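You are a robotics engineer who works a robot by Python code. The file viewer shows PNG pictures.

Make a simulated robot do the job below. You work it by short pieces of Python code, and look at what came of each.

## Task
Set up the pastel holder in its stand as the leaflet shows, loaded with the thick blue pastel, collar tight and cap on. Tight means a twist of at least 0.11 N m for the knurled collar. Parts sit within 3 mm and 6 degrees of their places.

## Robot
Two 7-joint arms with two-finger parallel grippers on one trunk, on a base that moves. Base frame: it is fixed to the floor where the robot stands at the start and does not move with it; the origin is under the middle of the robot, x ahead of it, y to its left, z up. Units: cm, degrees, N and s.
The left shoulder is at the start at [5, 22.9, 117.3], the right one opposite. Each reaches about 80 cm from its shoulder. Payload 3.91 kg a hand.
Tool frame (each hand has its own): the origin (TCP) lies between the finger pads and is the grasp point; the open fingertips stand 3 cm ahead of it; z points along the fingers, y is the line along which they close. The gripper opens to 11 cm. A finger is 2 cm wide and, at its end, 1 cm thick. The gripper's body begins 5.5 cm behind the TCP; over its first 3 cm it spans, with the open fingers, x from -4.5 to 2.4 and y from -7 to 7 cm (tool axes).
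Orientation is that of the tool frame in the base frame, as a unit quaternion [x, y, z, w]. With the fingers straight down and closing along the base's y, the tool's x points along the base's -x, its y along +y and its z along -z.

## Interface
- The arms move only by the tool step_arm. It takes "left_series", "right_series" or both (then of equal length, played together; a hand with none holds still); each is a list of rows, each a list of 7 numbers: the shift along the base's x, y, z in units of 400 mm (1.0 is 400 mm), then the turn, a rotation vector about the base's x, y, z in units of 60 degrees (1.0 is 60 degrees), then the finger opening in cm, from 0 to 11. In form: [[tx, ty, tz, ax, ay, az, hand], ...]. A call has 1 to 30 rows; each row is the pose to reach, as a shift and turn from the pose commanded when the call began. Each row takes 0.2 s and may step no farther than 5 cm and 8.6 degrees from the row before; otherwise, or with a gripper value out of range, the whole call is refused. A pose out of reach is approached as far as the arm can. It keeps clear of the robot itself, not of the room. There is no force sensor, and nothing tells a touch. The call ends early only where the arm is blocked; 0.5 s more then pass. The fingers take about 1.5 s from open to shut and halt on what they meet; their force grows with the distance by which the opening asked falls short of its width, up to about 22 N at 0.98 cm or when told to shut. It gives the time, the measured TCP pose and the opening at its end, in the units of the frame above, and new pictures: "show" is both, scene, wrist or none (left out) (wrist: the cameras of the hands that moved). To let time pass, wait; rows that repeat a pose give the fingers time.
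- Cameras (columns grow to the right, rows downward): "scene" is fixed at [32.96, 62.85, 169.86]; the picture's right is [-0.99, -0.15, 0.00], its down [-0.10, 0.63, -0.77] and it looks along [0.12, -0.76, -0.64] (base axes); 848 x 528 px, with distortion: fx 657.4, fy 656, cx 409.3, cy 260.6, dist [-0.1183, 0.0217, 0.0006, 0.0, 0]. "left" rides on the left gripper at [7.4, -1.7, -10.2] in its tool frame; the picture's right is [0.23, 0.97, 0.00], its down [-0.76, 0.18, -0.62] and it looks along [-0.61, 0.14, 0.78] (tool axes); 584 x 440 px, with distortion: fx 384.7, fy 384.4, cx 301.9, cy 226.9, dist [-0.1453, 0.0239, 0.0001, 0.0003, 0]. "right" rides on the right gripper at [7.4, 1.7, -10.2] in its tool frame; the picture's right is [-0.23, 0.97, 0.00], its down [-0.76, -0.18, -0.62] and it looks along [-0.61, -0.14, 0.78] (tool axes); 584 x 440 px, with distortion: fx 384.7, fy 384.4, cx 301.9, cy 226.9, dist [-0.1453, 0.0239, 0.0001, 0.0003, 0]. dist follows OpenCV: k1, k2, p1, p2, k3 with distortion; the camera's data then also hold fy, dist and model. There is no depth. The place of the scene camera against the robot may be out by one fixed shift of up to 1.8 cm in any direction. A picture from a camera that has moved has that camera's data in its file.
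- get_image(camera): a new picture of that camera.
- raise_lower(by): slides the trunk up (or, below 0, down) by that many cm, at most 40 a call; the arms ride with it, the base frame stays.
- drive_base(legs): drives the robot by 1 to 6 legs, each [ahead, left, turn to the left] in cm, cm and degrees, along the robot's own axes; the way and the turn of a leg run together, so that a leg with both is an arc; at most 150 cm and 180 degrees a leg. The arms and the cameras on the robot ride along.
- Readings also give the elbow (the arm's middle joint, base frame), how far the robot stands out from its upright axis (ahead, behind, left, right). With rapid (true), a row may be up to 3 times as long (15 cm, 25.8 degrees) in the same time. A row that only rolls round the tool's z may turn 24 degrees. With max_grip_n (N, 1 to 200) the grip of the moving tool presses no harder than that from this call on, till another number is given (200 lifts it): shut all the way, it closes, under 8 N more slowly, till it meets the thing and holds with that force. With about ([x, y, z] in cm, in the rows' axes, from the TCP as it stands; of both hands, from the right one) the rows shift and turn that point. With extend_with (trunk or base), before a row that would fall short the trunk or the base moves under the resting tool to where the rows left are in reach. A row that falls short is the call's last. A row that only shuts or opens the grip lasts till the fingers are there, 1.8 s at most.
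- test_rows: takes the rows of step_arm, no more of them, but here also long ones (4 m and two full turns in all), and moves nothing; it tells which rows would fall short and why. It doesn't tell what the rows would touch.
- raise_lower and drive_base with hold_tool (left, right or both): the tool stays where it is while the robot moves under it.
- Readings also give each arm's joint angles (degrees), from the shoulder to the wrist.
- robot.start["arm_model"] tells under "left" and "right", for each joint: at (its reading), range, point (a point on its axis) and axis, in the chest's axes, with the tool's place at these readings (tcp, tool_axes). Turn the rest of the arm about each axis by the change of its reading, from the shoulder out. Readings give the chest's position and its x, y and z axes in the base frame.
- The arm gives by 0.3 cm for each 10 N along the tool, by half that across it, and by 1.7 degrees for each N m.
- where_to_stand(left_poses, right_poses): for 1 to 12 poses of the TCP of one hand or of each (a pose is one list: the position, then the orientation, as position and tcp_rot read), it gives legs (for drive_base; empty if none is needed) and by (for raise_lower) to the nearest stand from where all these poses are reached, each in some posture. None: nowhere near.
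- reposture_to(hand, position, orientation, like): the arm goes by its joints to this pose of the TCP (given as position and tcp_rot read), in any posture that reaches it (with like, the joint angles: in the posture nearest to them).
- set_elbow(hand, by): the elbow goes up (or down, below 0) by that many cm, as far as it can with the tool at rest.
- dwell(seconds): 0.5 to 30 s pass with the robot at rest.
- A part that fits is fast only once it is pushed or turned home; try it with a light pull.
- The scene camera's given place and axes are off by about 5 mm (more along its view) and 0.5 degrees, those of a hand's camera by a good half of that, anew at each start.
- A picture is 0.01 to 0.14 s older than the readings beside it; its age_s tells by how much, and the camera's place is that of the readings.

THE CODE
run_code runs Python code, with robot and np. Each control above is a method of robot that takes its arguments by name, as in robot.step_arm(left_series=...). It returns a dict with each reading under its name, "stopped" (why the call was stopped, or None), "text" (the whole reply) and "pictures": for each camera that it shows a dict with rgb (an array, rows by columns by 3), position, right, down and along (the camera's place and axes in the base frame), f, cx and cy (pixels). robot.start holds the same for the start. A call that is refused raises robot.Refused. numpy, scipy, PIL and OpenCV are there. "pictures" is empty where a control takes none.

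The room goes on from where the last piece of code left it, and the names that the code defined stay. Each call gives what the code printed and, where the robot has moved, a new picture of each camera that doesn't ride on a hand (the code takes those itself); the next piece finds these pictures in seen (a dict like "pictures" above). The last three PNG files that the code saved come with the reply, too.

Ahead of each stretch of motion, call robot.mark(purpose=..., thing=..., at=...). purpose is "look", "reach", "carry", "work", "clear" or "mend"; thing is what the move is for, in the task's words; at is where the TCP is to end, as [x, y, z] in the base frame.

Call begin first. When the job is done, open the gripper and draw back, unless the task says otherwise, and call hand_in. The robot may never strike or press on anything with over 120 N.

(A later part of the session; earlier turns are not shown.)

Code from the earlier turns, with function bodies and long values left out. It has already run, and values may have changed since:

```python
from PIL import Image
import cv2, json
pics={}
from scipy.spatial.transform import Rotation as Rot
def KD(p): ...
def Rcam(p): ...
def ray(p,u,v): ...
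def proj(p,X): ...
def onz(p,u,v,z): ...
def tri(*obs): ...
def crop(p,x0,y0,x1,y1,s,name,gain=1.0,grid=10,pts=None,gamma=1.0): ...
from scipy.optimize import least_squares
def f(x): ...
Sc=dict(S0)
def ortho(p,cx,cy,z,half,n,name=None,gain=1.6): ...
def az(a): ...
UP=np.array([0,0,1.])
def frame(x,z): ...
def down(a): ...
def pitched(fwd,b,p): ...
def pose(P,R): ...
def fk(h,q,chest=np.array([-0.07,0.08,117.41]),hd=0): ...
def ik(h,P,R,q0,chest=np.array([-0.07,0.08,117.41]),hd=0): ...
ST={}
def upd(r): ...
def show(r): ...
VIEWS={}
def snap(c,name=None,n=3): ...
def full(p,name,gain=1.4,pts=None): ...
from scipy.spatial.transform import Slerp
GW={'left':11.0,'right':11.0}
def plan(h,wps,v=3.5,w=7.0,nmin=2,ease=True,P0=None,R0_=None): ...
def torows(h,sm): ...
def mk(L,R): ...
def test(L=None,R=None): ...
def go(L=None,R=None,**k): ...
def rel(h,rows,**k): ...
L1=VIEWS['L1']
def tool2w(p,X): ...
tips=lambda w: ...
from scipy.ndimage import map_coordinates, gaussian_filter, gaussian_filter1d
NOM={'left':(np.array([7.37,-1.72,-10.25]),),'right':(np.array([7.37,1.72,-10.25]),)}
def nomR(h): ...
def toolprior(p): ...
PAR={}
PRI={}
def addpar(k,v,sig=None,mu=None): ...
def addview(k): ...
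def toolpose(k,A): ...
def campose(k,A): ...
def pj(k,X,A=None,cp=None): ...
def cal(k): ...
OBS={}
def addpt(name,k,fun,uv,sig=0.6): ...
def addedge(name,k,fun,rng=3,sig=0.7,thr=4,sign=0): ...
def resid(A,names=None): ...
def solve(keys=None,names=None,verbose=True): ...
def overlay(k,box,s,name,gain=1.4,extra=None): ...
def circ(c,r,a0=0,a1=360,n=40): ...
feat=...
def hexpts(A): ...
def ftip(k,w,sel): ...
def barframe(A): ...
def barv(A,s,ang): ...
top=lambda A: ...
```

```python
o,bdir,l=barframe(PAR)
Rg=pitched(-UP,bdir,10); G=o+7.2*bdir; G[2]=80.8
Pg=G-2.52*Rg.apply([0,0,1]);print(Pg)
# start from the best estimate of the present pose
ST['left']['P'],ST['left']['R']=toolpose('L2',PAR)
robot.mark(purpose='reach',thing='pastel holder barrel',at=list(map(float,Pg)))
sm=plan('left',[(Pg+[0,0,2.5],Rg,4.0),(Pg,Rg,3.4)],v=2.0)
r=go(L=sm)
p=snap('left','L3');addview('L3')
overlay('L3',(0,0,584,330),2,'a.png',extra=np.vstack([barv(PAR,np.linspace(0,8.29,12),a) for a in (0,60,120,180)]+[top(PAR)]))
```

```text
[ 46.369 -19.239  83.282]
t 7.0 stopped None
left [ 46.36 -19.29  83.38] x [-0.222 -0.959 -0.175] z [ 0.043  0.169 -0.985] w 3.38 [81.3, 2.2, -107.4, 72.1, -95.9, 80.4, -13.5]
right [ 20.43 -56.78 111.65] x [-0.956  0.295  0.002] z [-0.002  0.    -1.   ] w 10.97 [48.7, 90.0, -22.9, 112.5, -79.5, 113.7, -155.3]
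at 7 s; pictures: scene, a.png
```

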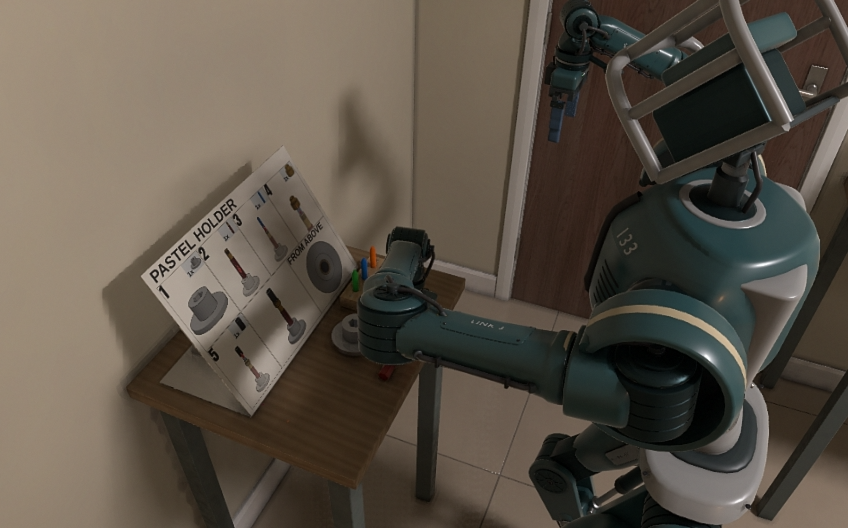

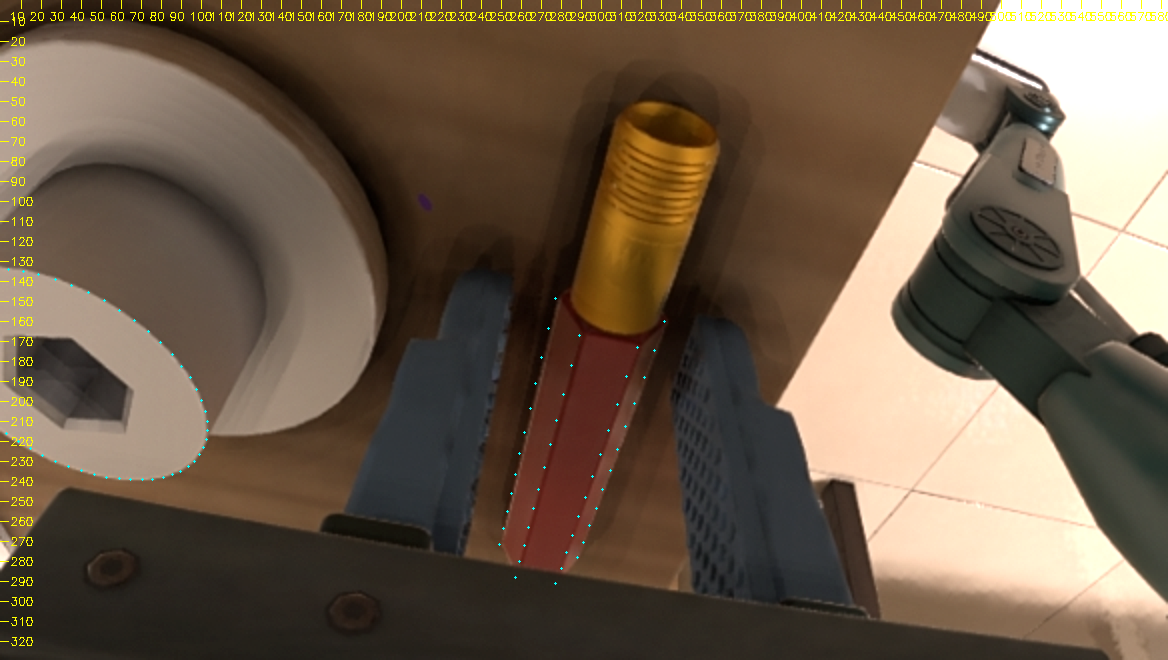

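```python
r=rel('left',[[0,0,0,0,0,0,2.3],[0,0,0,0,0,0,0]])
p=snap('left','L4');addview('L4')
addpt('purple','L3',lambda A:np.array([[A['purple'][0],A['purple'][1],A['ztab'][0]]]),(211.5,100.3),0.6)
addedge('top','L3',top,rng=3)
addedge('fl','L3',lambda A:circ([*A['stand'][:2],A['sdim'][2]],A['sdim'][1],130,290,30),rng=3)
crop(VIEWS['L3'],220,30,400,300,4,'a.png',1.6);crop(VIEWS['L4'],220,30,400,300,4,'b.png',1.6)
```

```text
t 7.9 stopped None
left [ 46.36 -19.29  83.39] x [-0.222 -0.959 -0.175] z [ 0.043  0.169 -0.985] w 1.93 [81.4, 2.2, -107.4, 72.1, -95.9, 80.4, -13.5]
right [ 20.43 -56.78 111.65] x [-0.956  0.295  0.002] z [-0.002  0.    -1.   ] w 10.97 [48.7, 90.0, -22.9, 112.5, -79.5, 113.7, -155.3]
at 8 s; pictures: scene, a.png, b.png
```

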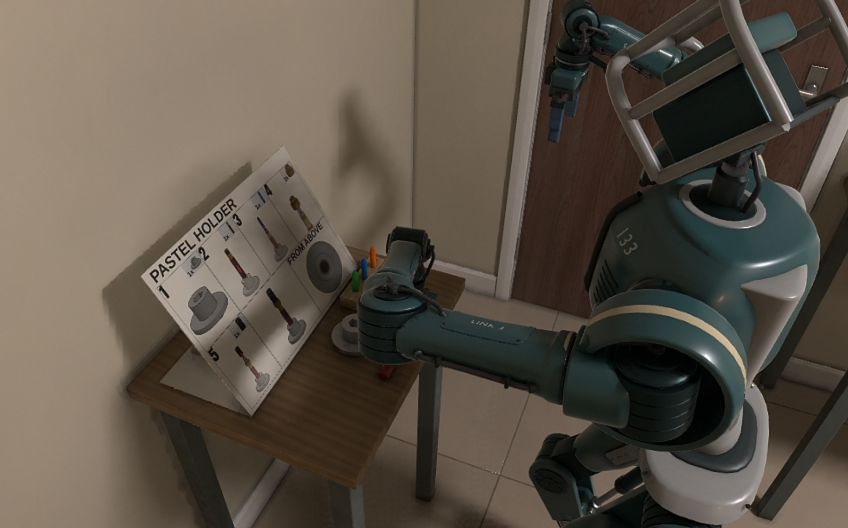

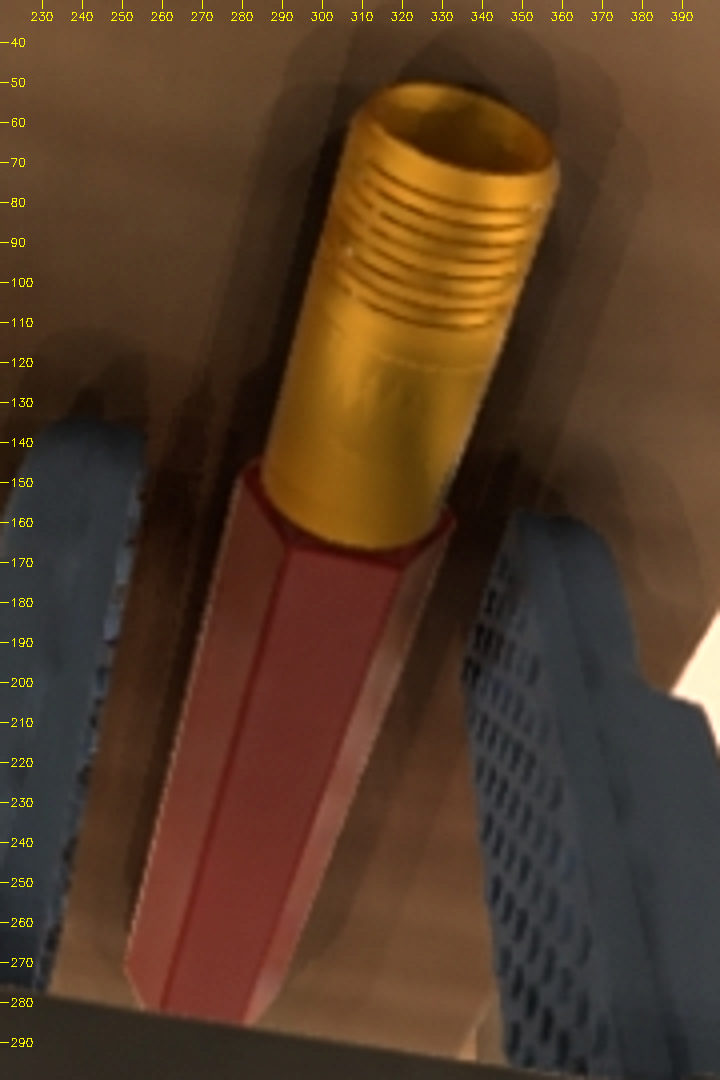

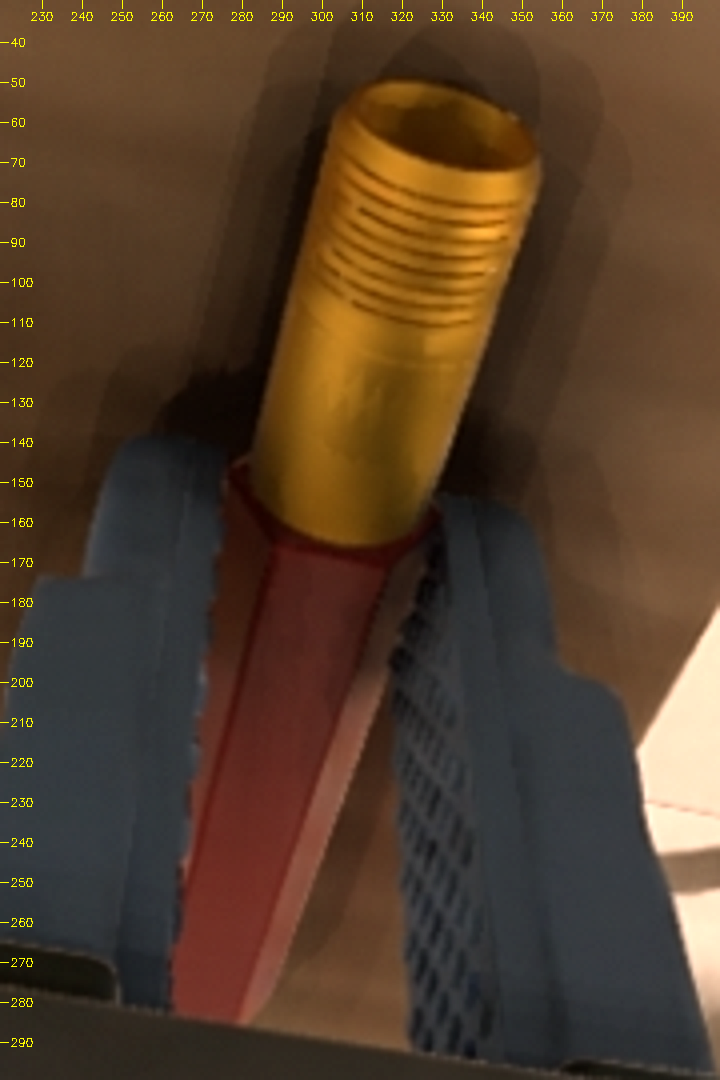

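```python
addpt('barc','L3',lambda A:np.vstack([barv(A,0,0),barv(A,A['bdim'][1],0),barv(A,A['bdim'][1],60),barv(A,A['bdim'][1],120),barv(A,A['bdim'][1],180)]),[(250.7,271.5),(279.7,148.3),(291.3,166.7),(319.3,172.3),(333.5,160)],0.7)
for ang in (0,180): addedge('be%d'%ang,'L3',lambda A,ang=ang:barv(A,np.linspace(0.8,8,12),ang),rng=3)
for k in ('L1','L0','R0'): OBS.pop('be60@'+k,None)
solve()
def handpts(h,w):
    s=-1 if h=='left' else 1;P=[]
    for z in (2.5,1,-1,-3,-5):
        for y in (-1,1): P.append([0,y*(w/2+0.6),z,1.2])
    for y in (-5,-2.5,0,2.5,5):
        for z in (-7.5,-10.5): P+= [[0.4,y,z,2.3],[-2.5,y*0.4,z,2.3]]
    for z in (-13,-16,-19): P.append([0,0,z,4.2])
    P+=[[8.1,s*1.9,-11.2,2.2],[5,s*1.2,-12.5,1.0]]
    return np.array(P)
def clear(L,R):
    n=max(len(L),len(R));out=[]
    for i in range(n):
        a=L[min(i,len(L)-1)];b=R[min(i,len(R)-1)]
        A=handpts('left',a[2]);B=handpts('right',b[2])
        d=np.linalg.norm((a[0]+a[1].apply(A[:,:3]))[:,None]-(b[0]+b[1].apply(B[:,:3]))[None],axis=2)-A[:,3:]-B[:,3]
        out.append(d.min())
    return np.round(out,1)
TP,TR=toolpose('L3',PAR);o,bdir,l=barframe(PAR)
bot_t=TR.inv().apply(o-TP);bot_t[1]=0;ax_t=TR.inv().apply(bdir);print('in hand',bot_t,ax_t)
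hand_az=-90+PAR['hex'][1]
Ri=pitched(az(hand_az),UP,10);print(Ri.apply(ax_t))
Pi=PAR['stand']+[0,0,1.0]-Ri.apply(bot_t);print(Pi)
ST['left']['P'],ST['left']['R']=TP,TR;GW['left']=0
sl=Slerp([0,1],Rot.concatenate([TR,Ri]))
Ls=plan('left',[(TP+[0,0,3.0],sl(0.02),0),(TP+[1.5,0.5,8.5],sl(0.3),0),(Pi+[-2.0,0,2.0],sl(0.8),0),(Pi,Ri,0)],v=2.5,w=6.5)
print(np.array([P+R.apply(bot_t) for P,R,W in Ls]).round(1))
Rs=plan('right',[(np.array([36,-45,107.]),down(168),6.5),(np.array([48,-32,97.]),down(172),3.0)],v=2.6)
print(len(Ls),len(Rs),clear(Ls,Rs));test(Ls,Rs)
```

```text
he_left [ 0.242  0.118 -0.203 -0.054 -0.103  0.031] +- [0.05 0.04 0.08 0.09 0.1  0.12]
he_right [-0.049  0.023  0.151  0.137  0.052 -0.246] +- [0.07 0.06 0.09 0.16 0.16 0.16]
he_scene [-0.4   -0.568  0.128 -0.112  0.49   0.061] +- [0.63 0.55 0.65 0.29 0.32 0.32]
purple [ 49.694 -21.531  79.99 ] +- [  0.05   0.06 100.  ]
grey [ 47.668 -33.487  79.94 ] +- [  0.07   0.07 100.  ]
screw [ 57.816 -29.45   82.347] +- [0.1  0.08 0.14]
gtip [ 57.419 -31.421  87.316] +- [0.13 0.1  0.16]
btip [ 56.462 -35.264  87.384] +- [0.15 0.1  0.18]
captop [ 43.732 -31.649  83.546] +- [0.09 0.08 0.16]
coltop [ 49.449 -29.043  82.281] +- [0.15 0.15 0.26]
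ztab [79.812] +- [0.1]
stand [ 55.084 -20.731  84.012] +- [0.05 0.06 0.09]
sdim [ 2.402  4.501 80.931] +- [0.01 0.02 0.1 ]
hex [ 1.254 -3.16 ] +- [0.01 0.61]
ftip [0.964 3.003 0.073] +- [0.01 0.05 0.03]
bar [  48.076  -11.808 -103.258] +- [0.04 0.08 0.17]
bdim [ 1.829  8.273 12.     0.76 ] +- [  0.01   0.04 100.   100.  ]
{'purple@L0': (2, 0.19), 'purple@R0': (2, 0.23), 'purple@S0': (2, 0.27), 'purple@L1': (2, 0.11), 'purple@L2': (2, 0.2), 'grey@L0': (2, 0.14), 'grey@R0': (2, 0.14), 'grey@L1': (2, 0.06), 'screw@L0': (2, 0.16), 'screw@R0': (2, 0.03), 'screw@S0': (2, 0.24), 'screw@L1': (2, 0.14), 'gtip@L0': (2, 0.26), 'gtip@R0': (2, 0.28), 'gtip@S0': (2, 0.46), 'gtip@L1': (2, 0.35), 'btip@R0': (2, 0.32), 'btip@S0': (2, 0.45), 'btip@L1': (2, 0.27), 'captop@L1': (2, 0.18), 'captop@L0': (2, 0.15), 'captop@R0': (2, 0.03), 'coltop@L0': (2, 0.18), 'coltop@S0': (2, 0.18), 'coltop@L1': (2, 0.11), 'ft@L1': (8, 0.32), 'ft@L2': (6, 0.9), 'ft@R0': (8, 0.91), 'hex@L2': (12, 0.33), 'standc@L1': (2, 0.42), 'standc@S0': (2, 0.08), 'barc@L2': (14, 0.52), 'barc@L1': (6, 0.5), 'top@L1': (58, 0.21), 'top@L2': (59, 0.27), 'top@S0': (60, 0.12), 'fl@L1': (40, 0.11), 'fl@L2': (28, 0.35), 'fl@S0': (29, 0.15), 'be0@L2': (12, 0.37), 'be180@L2': (12, 0.12), 'purple@L3': (2, 0.2), 'top@L3': (39, 0.14), 'fl@L3': (28, 0.53), 'barc@L3': (10, 0.45), 'be0@L3': (12, 0.1), 'be180@L3': (12, 0.15)}
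in hand [-7.114  0.     3.834] [ 0.985  0.004 -0.175]
[-0.004  0.002  1.   ]
[ 55.224 -18.194  92.684]
[[ 48.1 -11.9  81.9]
 [ 48.1 -12.   83.7]
 [ 48.2 -12.2  84.6]
 [ 48.4 -12.5  85.3]
 [ 48.8 -12.8  85.8]
 [ 49.1 -13.3  86. ]
 [ 49.5 -13.8  86.1]
 [ 50.  -14.4  86.2]
 [ 50.6 -15.   86.3]
 [ 51.3 -15.7  86.4]
 [ 51.9 -16.4  86.5]
 [ 52.6 -17.1  86.6]
 [ 53.2 -18.   86.6]
 [ 53.8 -18.8  86.5]
 [ 54.3 -19.6  86. ]
 [ 54.9 -20.4  85.3]
 [ 55.1 -20.7  85. ]]
17 18 [31.  28.2 26.3 24.9 24.1 23.5 23.2 22.6 21.9 21.4 21.  19.1 17.1 15.1
 13.3 11.6  9.8  9. ]
every row is in reach
at 8 s; pictures: scene
```

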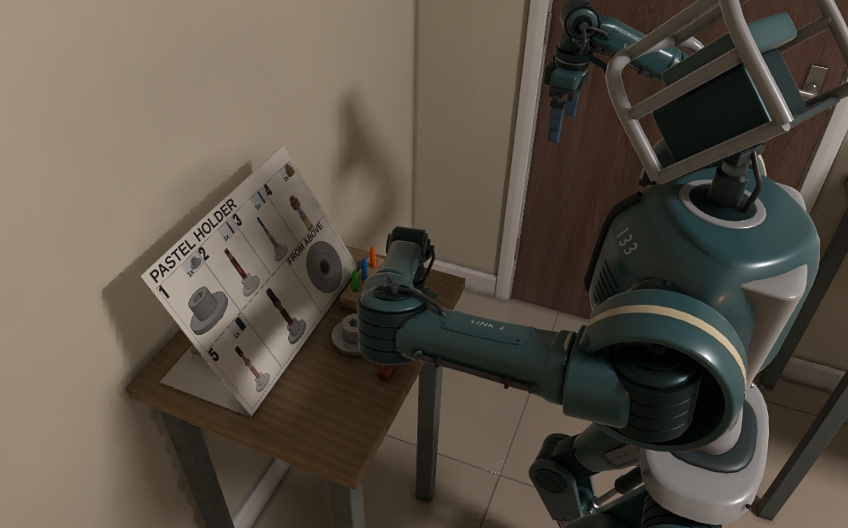

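```python
robot.mark(purpose='carry',thing='pastel holder barrel',at=[55.2,-18.2,88.6])
r=go(Ls,Rs);print(r['left_elbow'],r['right_elbow'])
snap('left','L5');addview('L5');snap('right','R2');addview('R2');snap('scene','S2')
full(VIEWS['L5'],'a.png',pts=pj('L5',top(PAR)));full(VIEWS['R2'],'b.png',pts=pj('R2',top(PAR)))
```

```text
t 12.4 stopped None
left [ 55.33 -18.14  92.82] x [-0.013 -0.171  0.985] z [-0.059 -0.983 -0.171] w 0.0 [44.4, 31.4, -56.5, 78.6, -50.2, 40.1, -82.4]
right [ 48.   -32.04  96.95] x [-0.991  0.136 -0.004] z [ 0.004 -0.002 -1.   ] w 2.96 [81.9, 28.6, -80.7, 85.1, -97.8, 94.6, -133.7]
[37.28, 23.61, 98.46] [23.38, -49.11, 113.71]
at 12 s; pictures: scene, a.png, b.png
```

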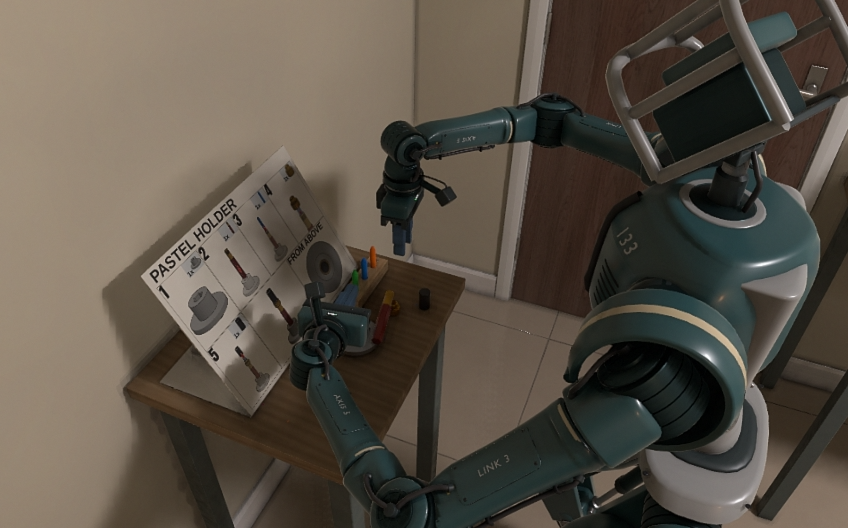

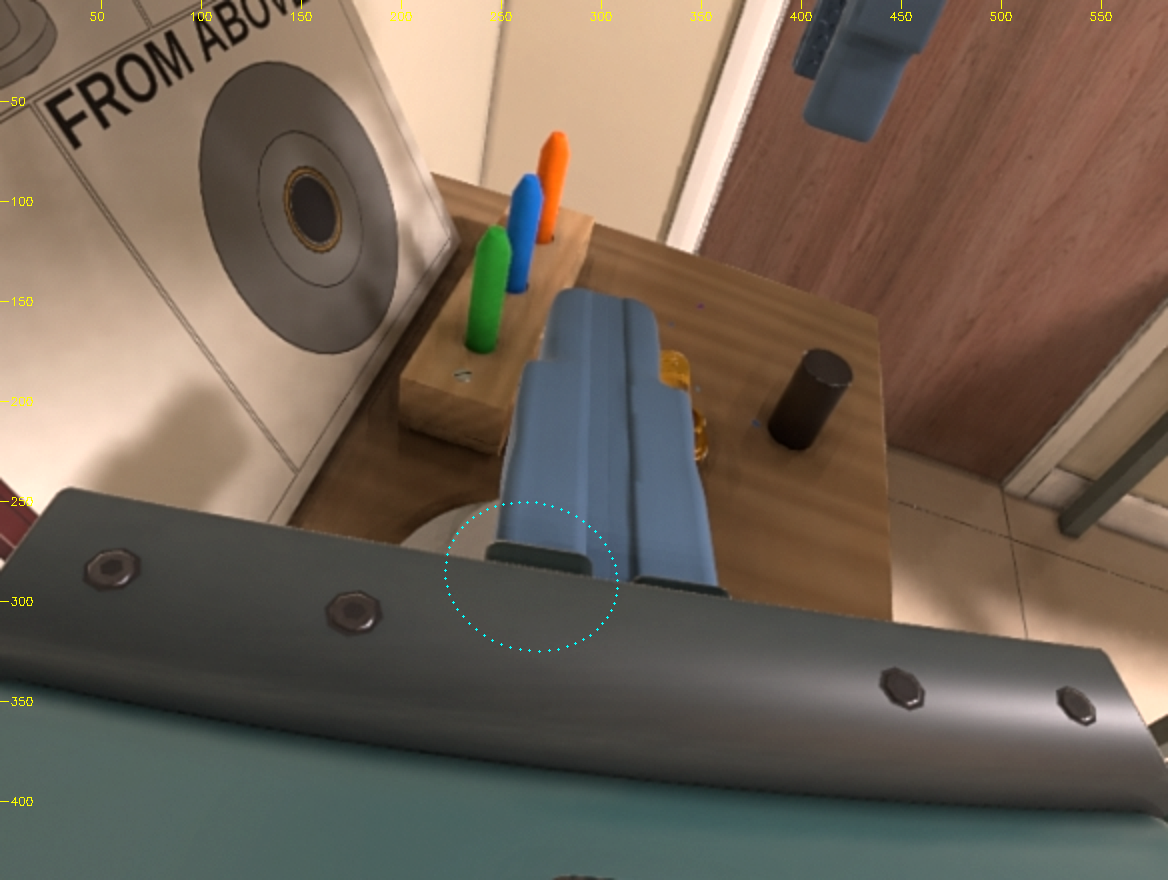

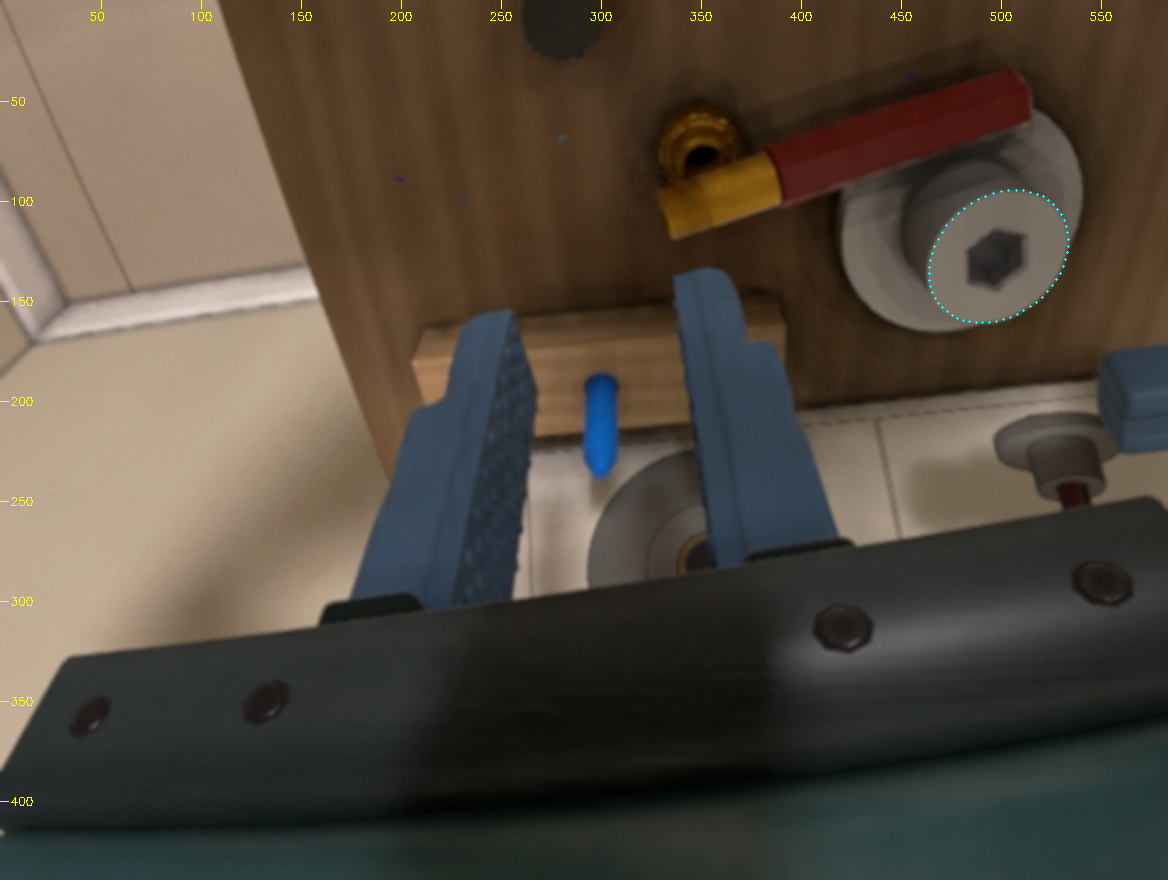

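```python
crop(VIEWS['R2'],310,10,560,180,5,'a.png',2.0)
crop(VIEWS['S2'],330,260,440,370,10,'b.png',2.2)
crop(VIEWS['L5'],300,140,440,260,8,'c.png',1.6)
```

```text
at 12 s; pictures: a.png, b.png, c.png
```

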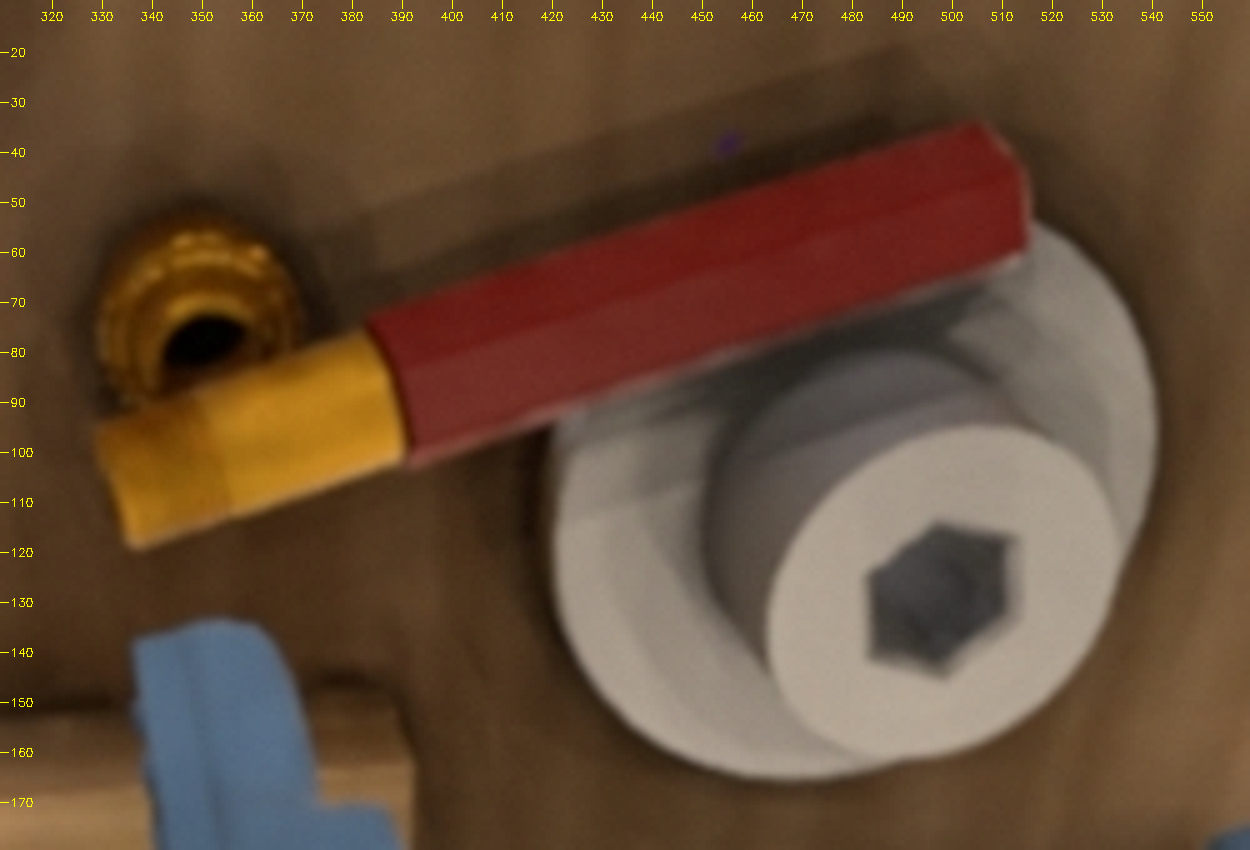

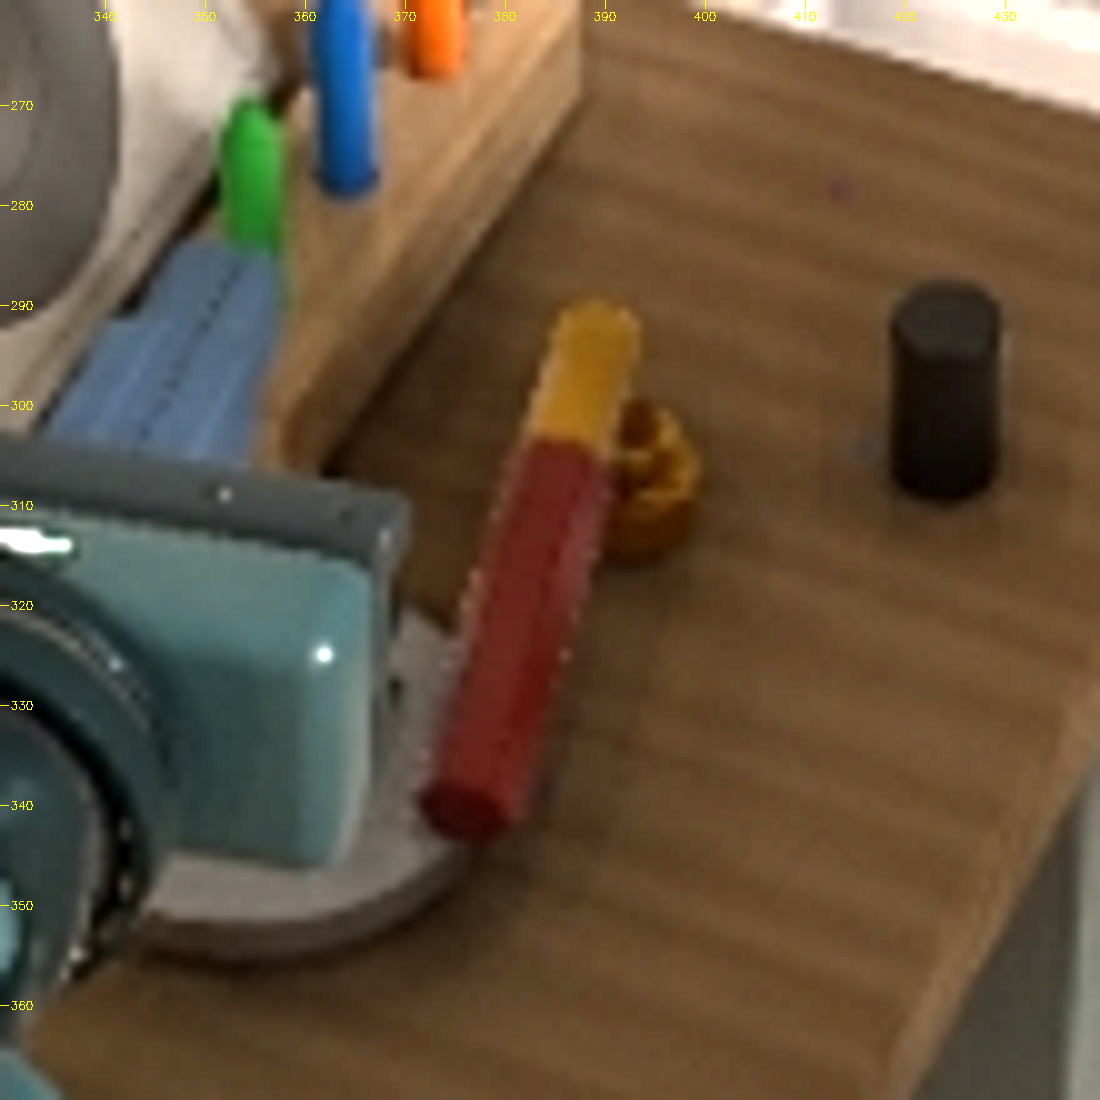

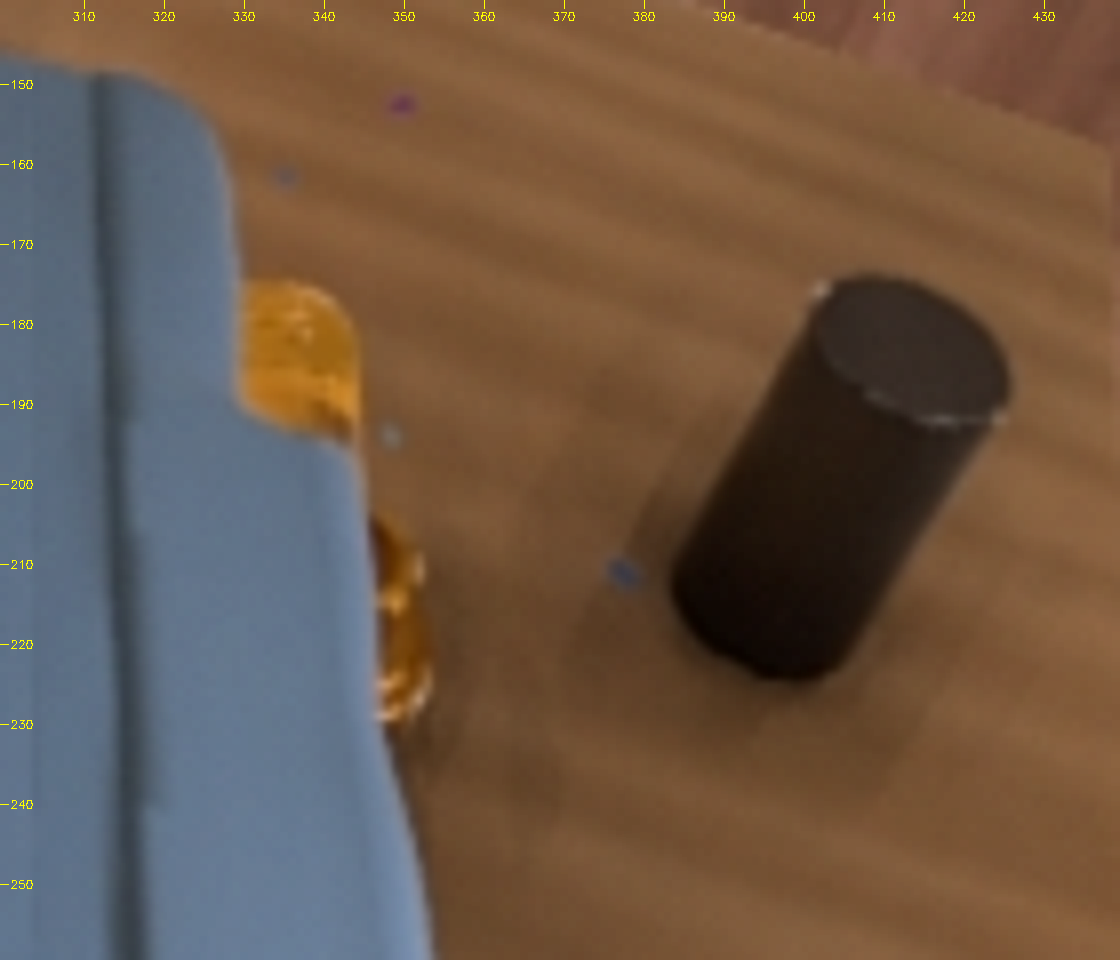

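```python
def refine_spot(k,uv,r=4):
    im=VIEWS[k]['rgb'].astype(float);u,v=int(round(uv[0])),int(round(uv[1]))
    w=im[v-r:v+r+1,u-r:u+r+1];s=w[...,2]/(w.sum(2)+1e-6);s=gaussian_filter(s,0.6);s=np.clip(s-np.median(s)-0.4*(s.max()-np.median(s)),0,None)
    Y,X=np.mgrid[v-r:v+r+1,u-r:u+r+1];return np.array([(s*X).sum(),(s*Y).sum()])/s.sum()
spots={'purple':{'L0':(112,128.3),'R0':(514,137.3),'S0':(384,338.5),'L1':(276.3,161.8),'L2':(241,36),'L3':(211.5,100.3),'R2':(455.3,38.3)},
'grey':{'L0':(13.5,96.2),'R0':(418,139.3),'L1':(174.8,153.9),'R2':(280.7,68.3),'L5':(348.4,193.9)},
'purple2':{'R0':(367.7,143.2),'R2':(199.3,88.7),'L5':(349.7,152.5),'S2':(413.3,278.3)},
'bg':{'R0':(384.3,152.3),'R2':(232,100.5),'L5':(335.2,161.4)},
'bl':{'L0':(23.3,78),'L5':(377.3,211)}}
def spotfun(nm): return lambda A:np.array([[A[nm][0],A[nm][1],A['ztab'][0]]])
for nm,o in spots.items():
    k=list(o)[0];addpar(nm,onz(cal(k),*o[k],79.85)[:2])
    for k,uv in o.items():
        q=refine_spot(k,uv);
        if np.linalg.norm(q-uv)>1: print(nm,k,q,uv);q=uv
        addpt(nm,k,spotfun(nm),q,0.35)
addpt('screw','L5',lambda A:A['screw'][None],(231,187.5),0.7)
addpt('captop','L5',lambda A:A['captop'][None],(413.3,183),0.6);addpt('captop','S2',lambda A:A['captop'][None],(424,291.7),0.6)
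addpt('btip','L5',lambda A:A['btip'][None],(264.5,88),1);addpt('btip','R2',lambda A:A['btip'][None],(300,236),1)
addpt('ft','R2',ftip('R2',3.0,[(1,1),(1,-1),(-1,-1)]),[(336.2,137.5),(255.5,154.5),(269,194.5)],1.2)
# the stand may have been nudged: own position from now on
addpar('stand2',PAR['stand'][:2]);addpar('hex2',PAR['hex'][1:])
def sc2(A): return np.r_[A['stand2'],A['stand'][2]]
top2=lambda A:circ(sc2(A),A['sdim'][0],n=60)
def hexpts2(A):
    a=np.radians(A['hex2'][0]+60*np.arange(6));return sc2(A)+A['hex'][0]*np.c_[np.cos(a),np.sin(a),0*a]
addedge('top2','R2',top2,rng=3);addedge('fl2','R2',lambda A:circ([*A['stand2'],A['sdim'][2]],A['sdim'][1],-110,-20,15),rng=3)
addedge('fl2b','R2',lambda A:circ([*A['stand2'],A['sdim'][2]],A['sdim'][1],70,120,10),rng=3)
addedge('fl2','S2',lambda A:circ([*A['stand2'],A['sdim'][2]],A['sdim'][1],80,125,10),rng=1.5)
addedge('fl2','L5',lambda A:circ([*A['stand2'],A['sdim'][2]],A['sdim'][1],-85,-55,10),rng=3)
solve()
print(pj('R2',hexpts2(PAR)))
print('red end',tri((cal('R2'),509,50),(cal('S2'),376.3,340.5)),'brass end',tri((cal('R2'),332.5,106.5),(cal('S2'),389.3,293)))
```

```text
grey L5 [345.769 196.103] (348.4, 193.9)
he_left [ 0.287  0.139 -0.284 -0.013 -0.169  0.128] +- [0.04 0.03 0.05 0.08 0.08 0.09]
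he_right [-0.048  0.05   0.083  0.225  0.061 -0.237] +- [0.05 0.04 0.06 0.11 0.12 0.11]
he_scene [-0.563 -0.413  0.111 -0.23   0.475  0.146] +- [0.54 0.4  0.58 0.24 0.28 0.21]
purple [ 49.676 -21.584] +- [0.03 0.03]
grey [ 47.669 -33.527] +- [0.04 0.04]
screw [ 57.789 -29.513  82.473] +- [0.05 0.06 0.08]
gtip [ 57.365 -31.47   87.452] +- [0.11 0.08 0.12]
btip [ 56.402 -35.32   87.531] +- [0.07 0.07 0.08]
captop [ 43.626 -31.653  83.831] +- [0.05 0.06 0.08]
coltop [ 49.424 -29.105  82.385] +- [0.15 0.15 0.25]
ztab [79.917] +- [0.05]
stand [ 55.085 -20.791  84.097] +- [0.04 0.04 0.05]
sdim [ 2.406  4.508 81.016] +- [0.01 0.01 0.05]
hex [ 1.256 -3.28 ] +- [0.01 0.61]
ftip [0.964 2.968 0.086] +- [0.01 0.04 0.02]
bar [  48.085  -11.862 -103.348] +- [0.04 0.06 0.15]
bdim [ 1.828  8.281 12.     0.76 ] +- [  0.01   0.04 100.   100.  ]
purple2 [ 46.888 -39.572] +- [0.04 0.05]
bg [ 48.548 -37.719] +- [0.04 0.05]
bl [ 45.179 -31.886] +- [0.04 0.05]
stand2 [ 55.07  -20.807] +- [0.04 0.04]
hex2 [-3.16] +- [100.]
{'purple@L0': (2, 0.12), 'purple@R0': (2, 0.15), 'purple@S0': (2, 0.02), 'purple@L1': (2, 0.22), 'purple@L2': (2, 0.17), 'grey@L0': (2, 0.07), 'grey@R0': (2, 0.06), 'grey@L1': (2, 0.02), 'screw@L0': (2, 0.25), 'screw@R0': (2, 0.19), 'screw@S0': (2, 0.32), 'screw@L1': (2, 0.13), 'gtip@L0': (2, 0.26), 'gtip@R0': (2, 0.17), 'gtip@S0': (2, 0.21), 'gtip@L1': (2, 0.35), 'btip@R0': (2, 0.16), 'btip@S0': (2, 0.17), 'btip@L1': (2, 0.33), 'captop@L1': (2, 0.38), 'captop@L0': (2, 0.43), 'captop@R0': (2, 0.53), 'coltop@L0': (2, 0.26), 'coltop@S0': (2, 0.31), 'coltop@L1': (2, 0.17), 'ft@L1': (8, 0.27), 'ft@L2': (6, 0.86), 'ft@R0': (8, 0.97), 'hex@L2': (12, 0.34), 'standc@L1': (2, 0.43), 'standc@S0': (2, 0.07), 'barc@L2': (14, 0.51), 'barc@L1': (6, 0.48), 'top@L1': (58, 0.21), 'top@L2': (59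, 0.27), 'top@S0': (60, 0.12), 'fl@L1': (40, 0.12), 'fl@L2': (28, 0.35), 'fl@S0': (29, 0.15), 'be0@L2': (12, 0.36), 'be180@L2': (12, 0.12), 'purple@L3': (2, 0.13), 'top@L3': (39, 0.14), 'fl@L3': (28, 0.53), 'barc@L3': (10, 0.46), 'be0@L3': (12, 0.11), 'be180@L3': (12, 0.14), 'purple@R2': (2, 0.04), 'grey@R2': (2, 0.04), 'grey@L5': (2, 0.05), 'purple2@R0': (2, 0.1), 'purple2@R2': (2, 0.1), 'purple2@L5': (2, 0.05), 'purple2@S2': (2, 0.13), 'bg@R0': (2, 0.01), 'bg@R2': (2, 0.05), 'bg@L5': (2, 0.07), 'bl@L0': (2, 0.11), 'bl@L5': (2, 0.07), 'screw@L5': (2, 0.2), 'captop@L5': (2, 0.41), 'captop@S2': (2, 0.34), 'btip@L5': (2, 0.28), 'btip@R2': (2, 0.25), 'ft@R2': (6, 0.5), 'top2@R2': (58, 0.5), 'fl2@R2': (15, 0.2), 'fl2b@R2': (10, 0.11), 'fl2@S2': (10, 0.13), 'fl2@L5': (7, 0.19)}
[[498.536 145.937]
 [514.014 134.072]
 [514.099 117.221]
 [497.902 112.423]
 [482.029 125.092]
 [482.753 141.731]]
red end (array([ 50.7 , -18.85,  82.08]), [0.06, 0.06]) brass end (array([ 50.38, -30.83,  83.09]), [0.03, 0.03])
at 12 s; pictures: none, as the robot has not moved
```

```python
addpar('b2',[50.7,-18.85,82.08,-91.5,4.8,0.0])  # red end xyz, azimuth, elevation, roll
def b2frame(A,key='b2'):
    v=A[key];e=np.radians(v[4]);b=az(v[3])*np.cos(e)+UP*np.sin(e);l=np.cross(UP,az(v[3]));return v[:3],b,l,np.cross(b,l)
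def b2v(A,s,ang,key='b2'):
    o,b,l,u=b2frame(A,key);r=A['bdim'][0]/np.sqrt(3);a=np.radians(ang+A[key][5])
    return o+np.outer(np.atleast_1d(s),b)+r*(np.cos(a)*l+np.sin(a)*u)
for a in range(0,360,60): print(a,pj('R2',b2v(PAR,[0,8.28],a)).ravel(),pj('S2',b2v(PAR,[0,8.28],a)).ravel())
crop(VIEWS['R2'],480,20,530,75,16,'a.png',2.5);crop(VIEWS['R2'],365,60,415,115,16,'b.png',2.5);crop(VIEWS['S2'],362,300,398,350,20,'c.png',3)
```

```text
0 [509.894  64.682 391.286 102.853] [370.375 339.592 380.015 306.407]
60 [516.775  60.61  393.441 100.144] [372.953 336.85  382.534 303.592]
120 [515.926  44.347 389.937  84.556] [378.611 337.659 387.948 304.324]
180 [507.88   33.013 384.292  72.48 ] [381.629 341.211 390.786 307.871]
240 [501.368  38.155 382.52   76.31 ] [379.008 343.918 388.228 310.653]
300 [502.509  53.578 386.001  91.109] [373.411 343.109 382.87  309.921]
at 12 s; pictures: a.png, b.png, c.png
```

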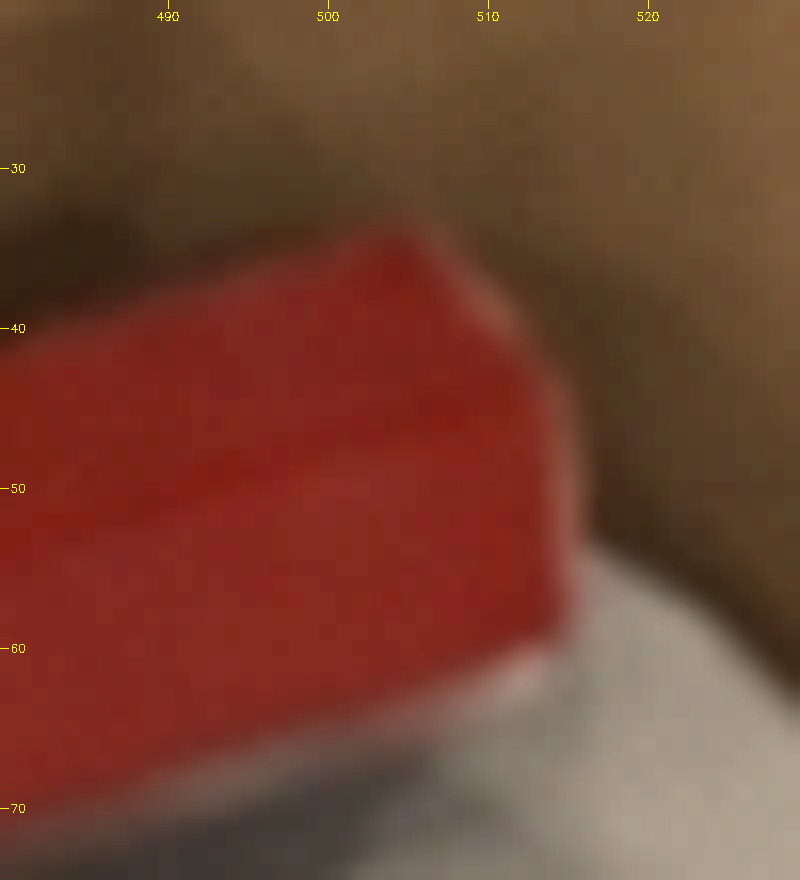

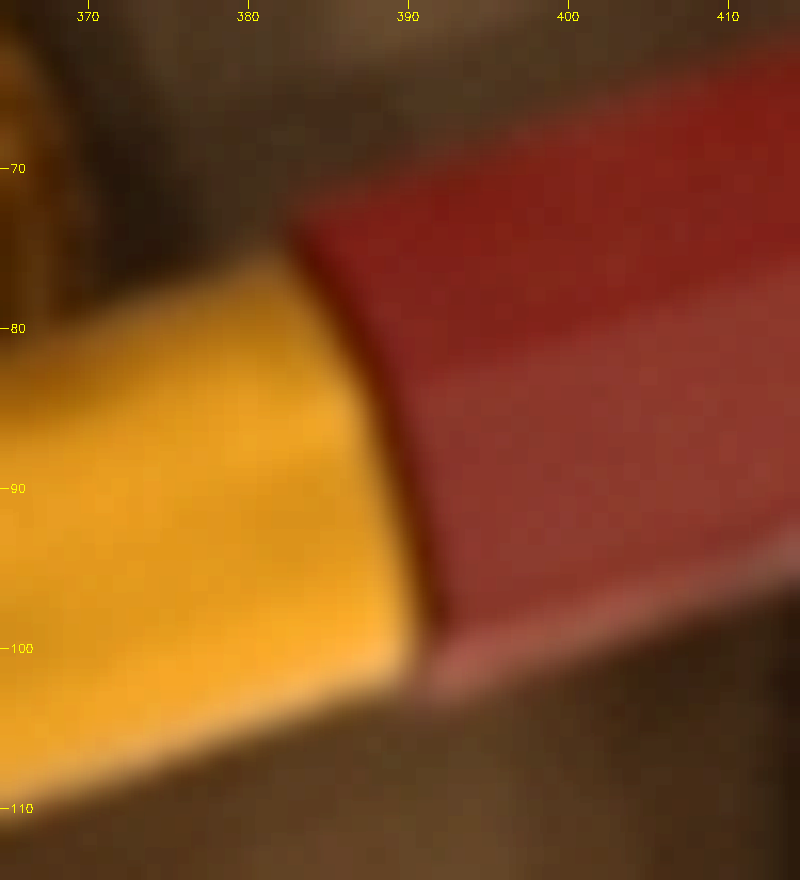

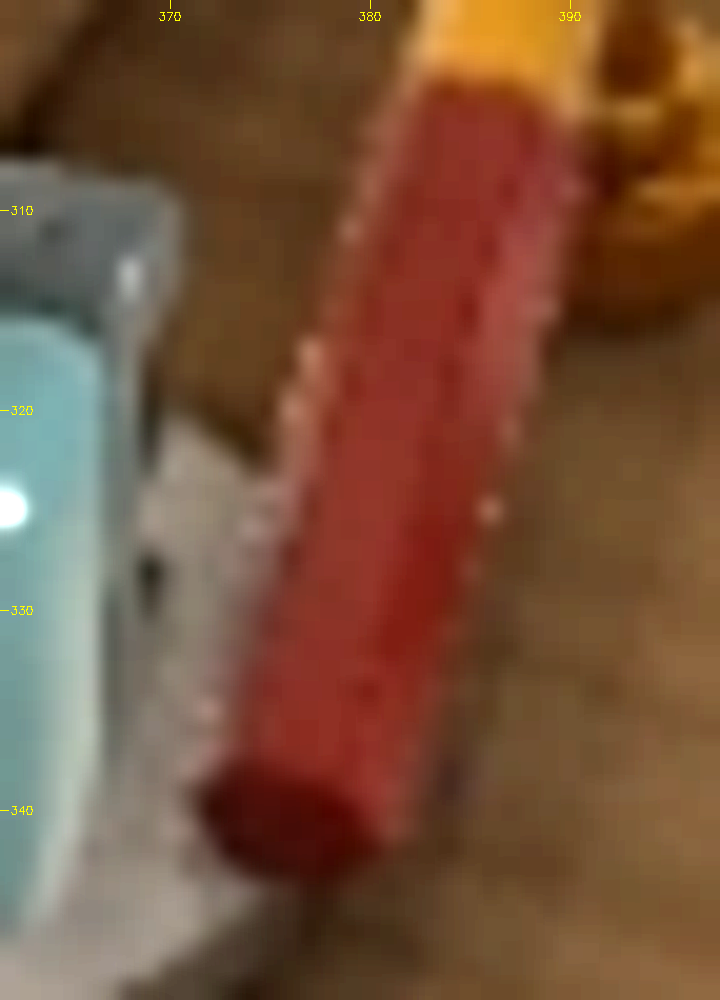

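```python
L_=lambda A:A['bdim'][1]
addpt('b2c','R2',lambda A:np.vstack([b2v(A,0,60),b2v(A,0,120),b2v(A,0,180),b2v(A,L_(A),0),b2v(A,L_(A),60),b2v(A,L_(A),120),b2v(A,L_(A),180)]),[(515.3,59.5),(514.5,43.3),(506,32.8),(391,104),(392.6,100),(389,84),(382.5,72.5)],0.7)
addpt('b2c','S2',lambda A:b2frame(A)[0][None],(376.2,340.3),0.4)
for it in range(2):
    for ang in (0,180):
        addedge('b2e%d'%ang,'R2',lambda A,ang=ang:b2v(A,np.linspace(0.8,7.8,14),ang),rng=2)
        addedge('b2e%d'%ang,'S2',lambda A,ang=ang:b2v(A,np.linspace(0.8,7.5,10),ang),rng=1.5,thr=2)
    addedge('b2e120','R2',lambda A:b2v(A,np.linspace(4.5,7.8,8),120),rng=2,thr=1)
    solve(['b2'],[n for n in OBS if n.startswith('b2')],verbose=it)
overlay('R2',(310,10,560,180),5,'a.png',2.0)
o,b,l,u=b2frame(PAR,'b2');print(o,b,l,u,o+12*b)
```

```text
b2 [ 50.679 -18.938  82.052 -91.564   5.862   2.721] +- [0.03 0.03 0.06 0.39 0.92 0.76]
{'b2c@R2': (14, 0.3), 'b2c@S2': (2, 0.09), 'b2e0@R2': (12, 0.23), 'b2e0@S2': (9, 0.71), 'b2e180@R2': (14, 0.25), 'b2e180@S2': (10, 0.47), 'b2e120@R2': (8, 0.33)}
[ 50.679 -18.938  82.052] [-0.027 -0.994  0.102] [ 1.    -0.027  0.   ] [0.003 0.102 0.995] [ 50.354 -30.871  83.278]
at 12 s; pictures: a.png
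```

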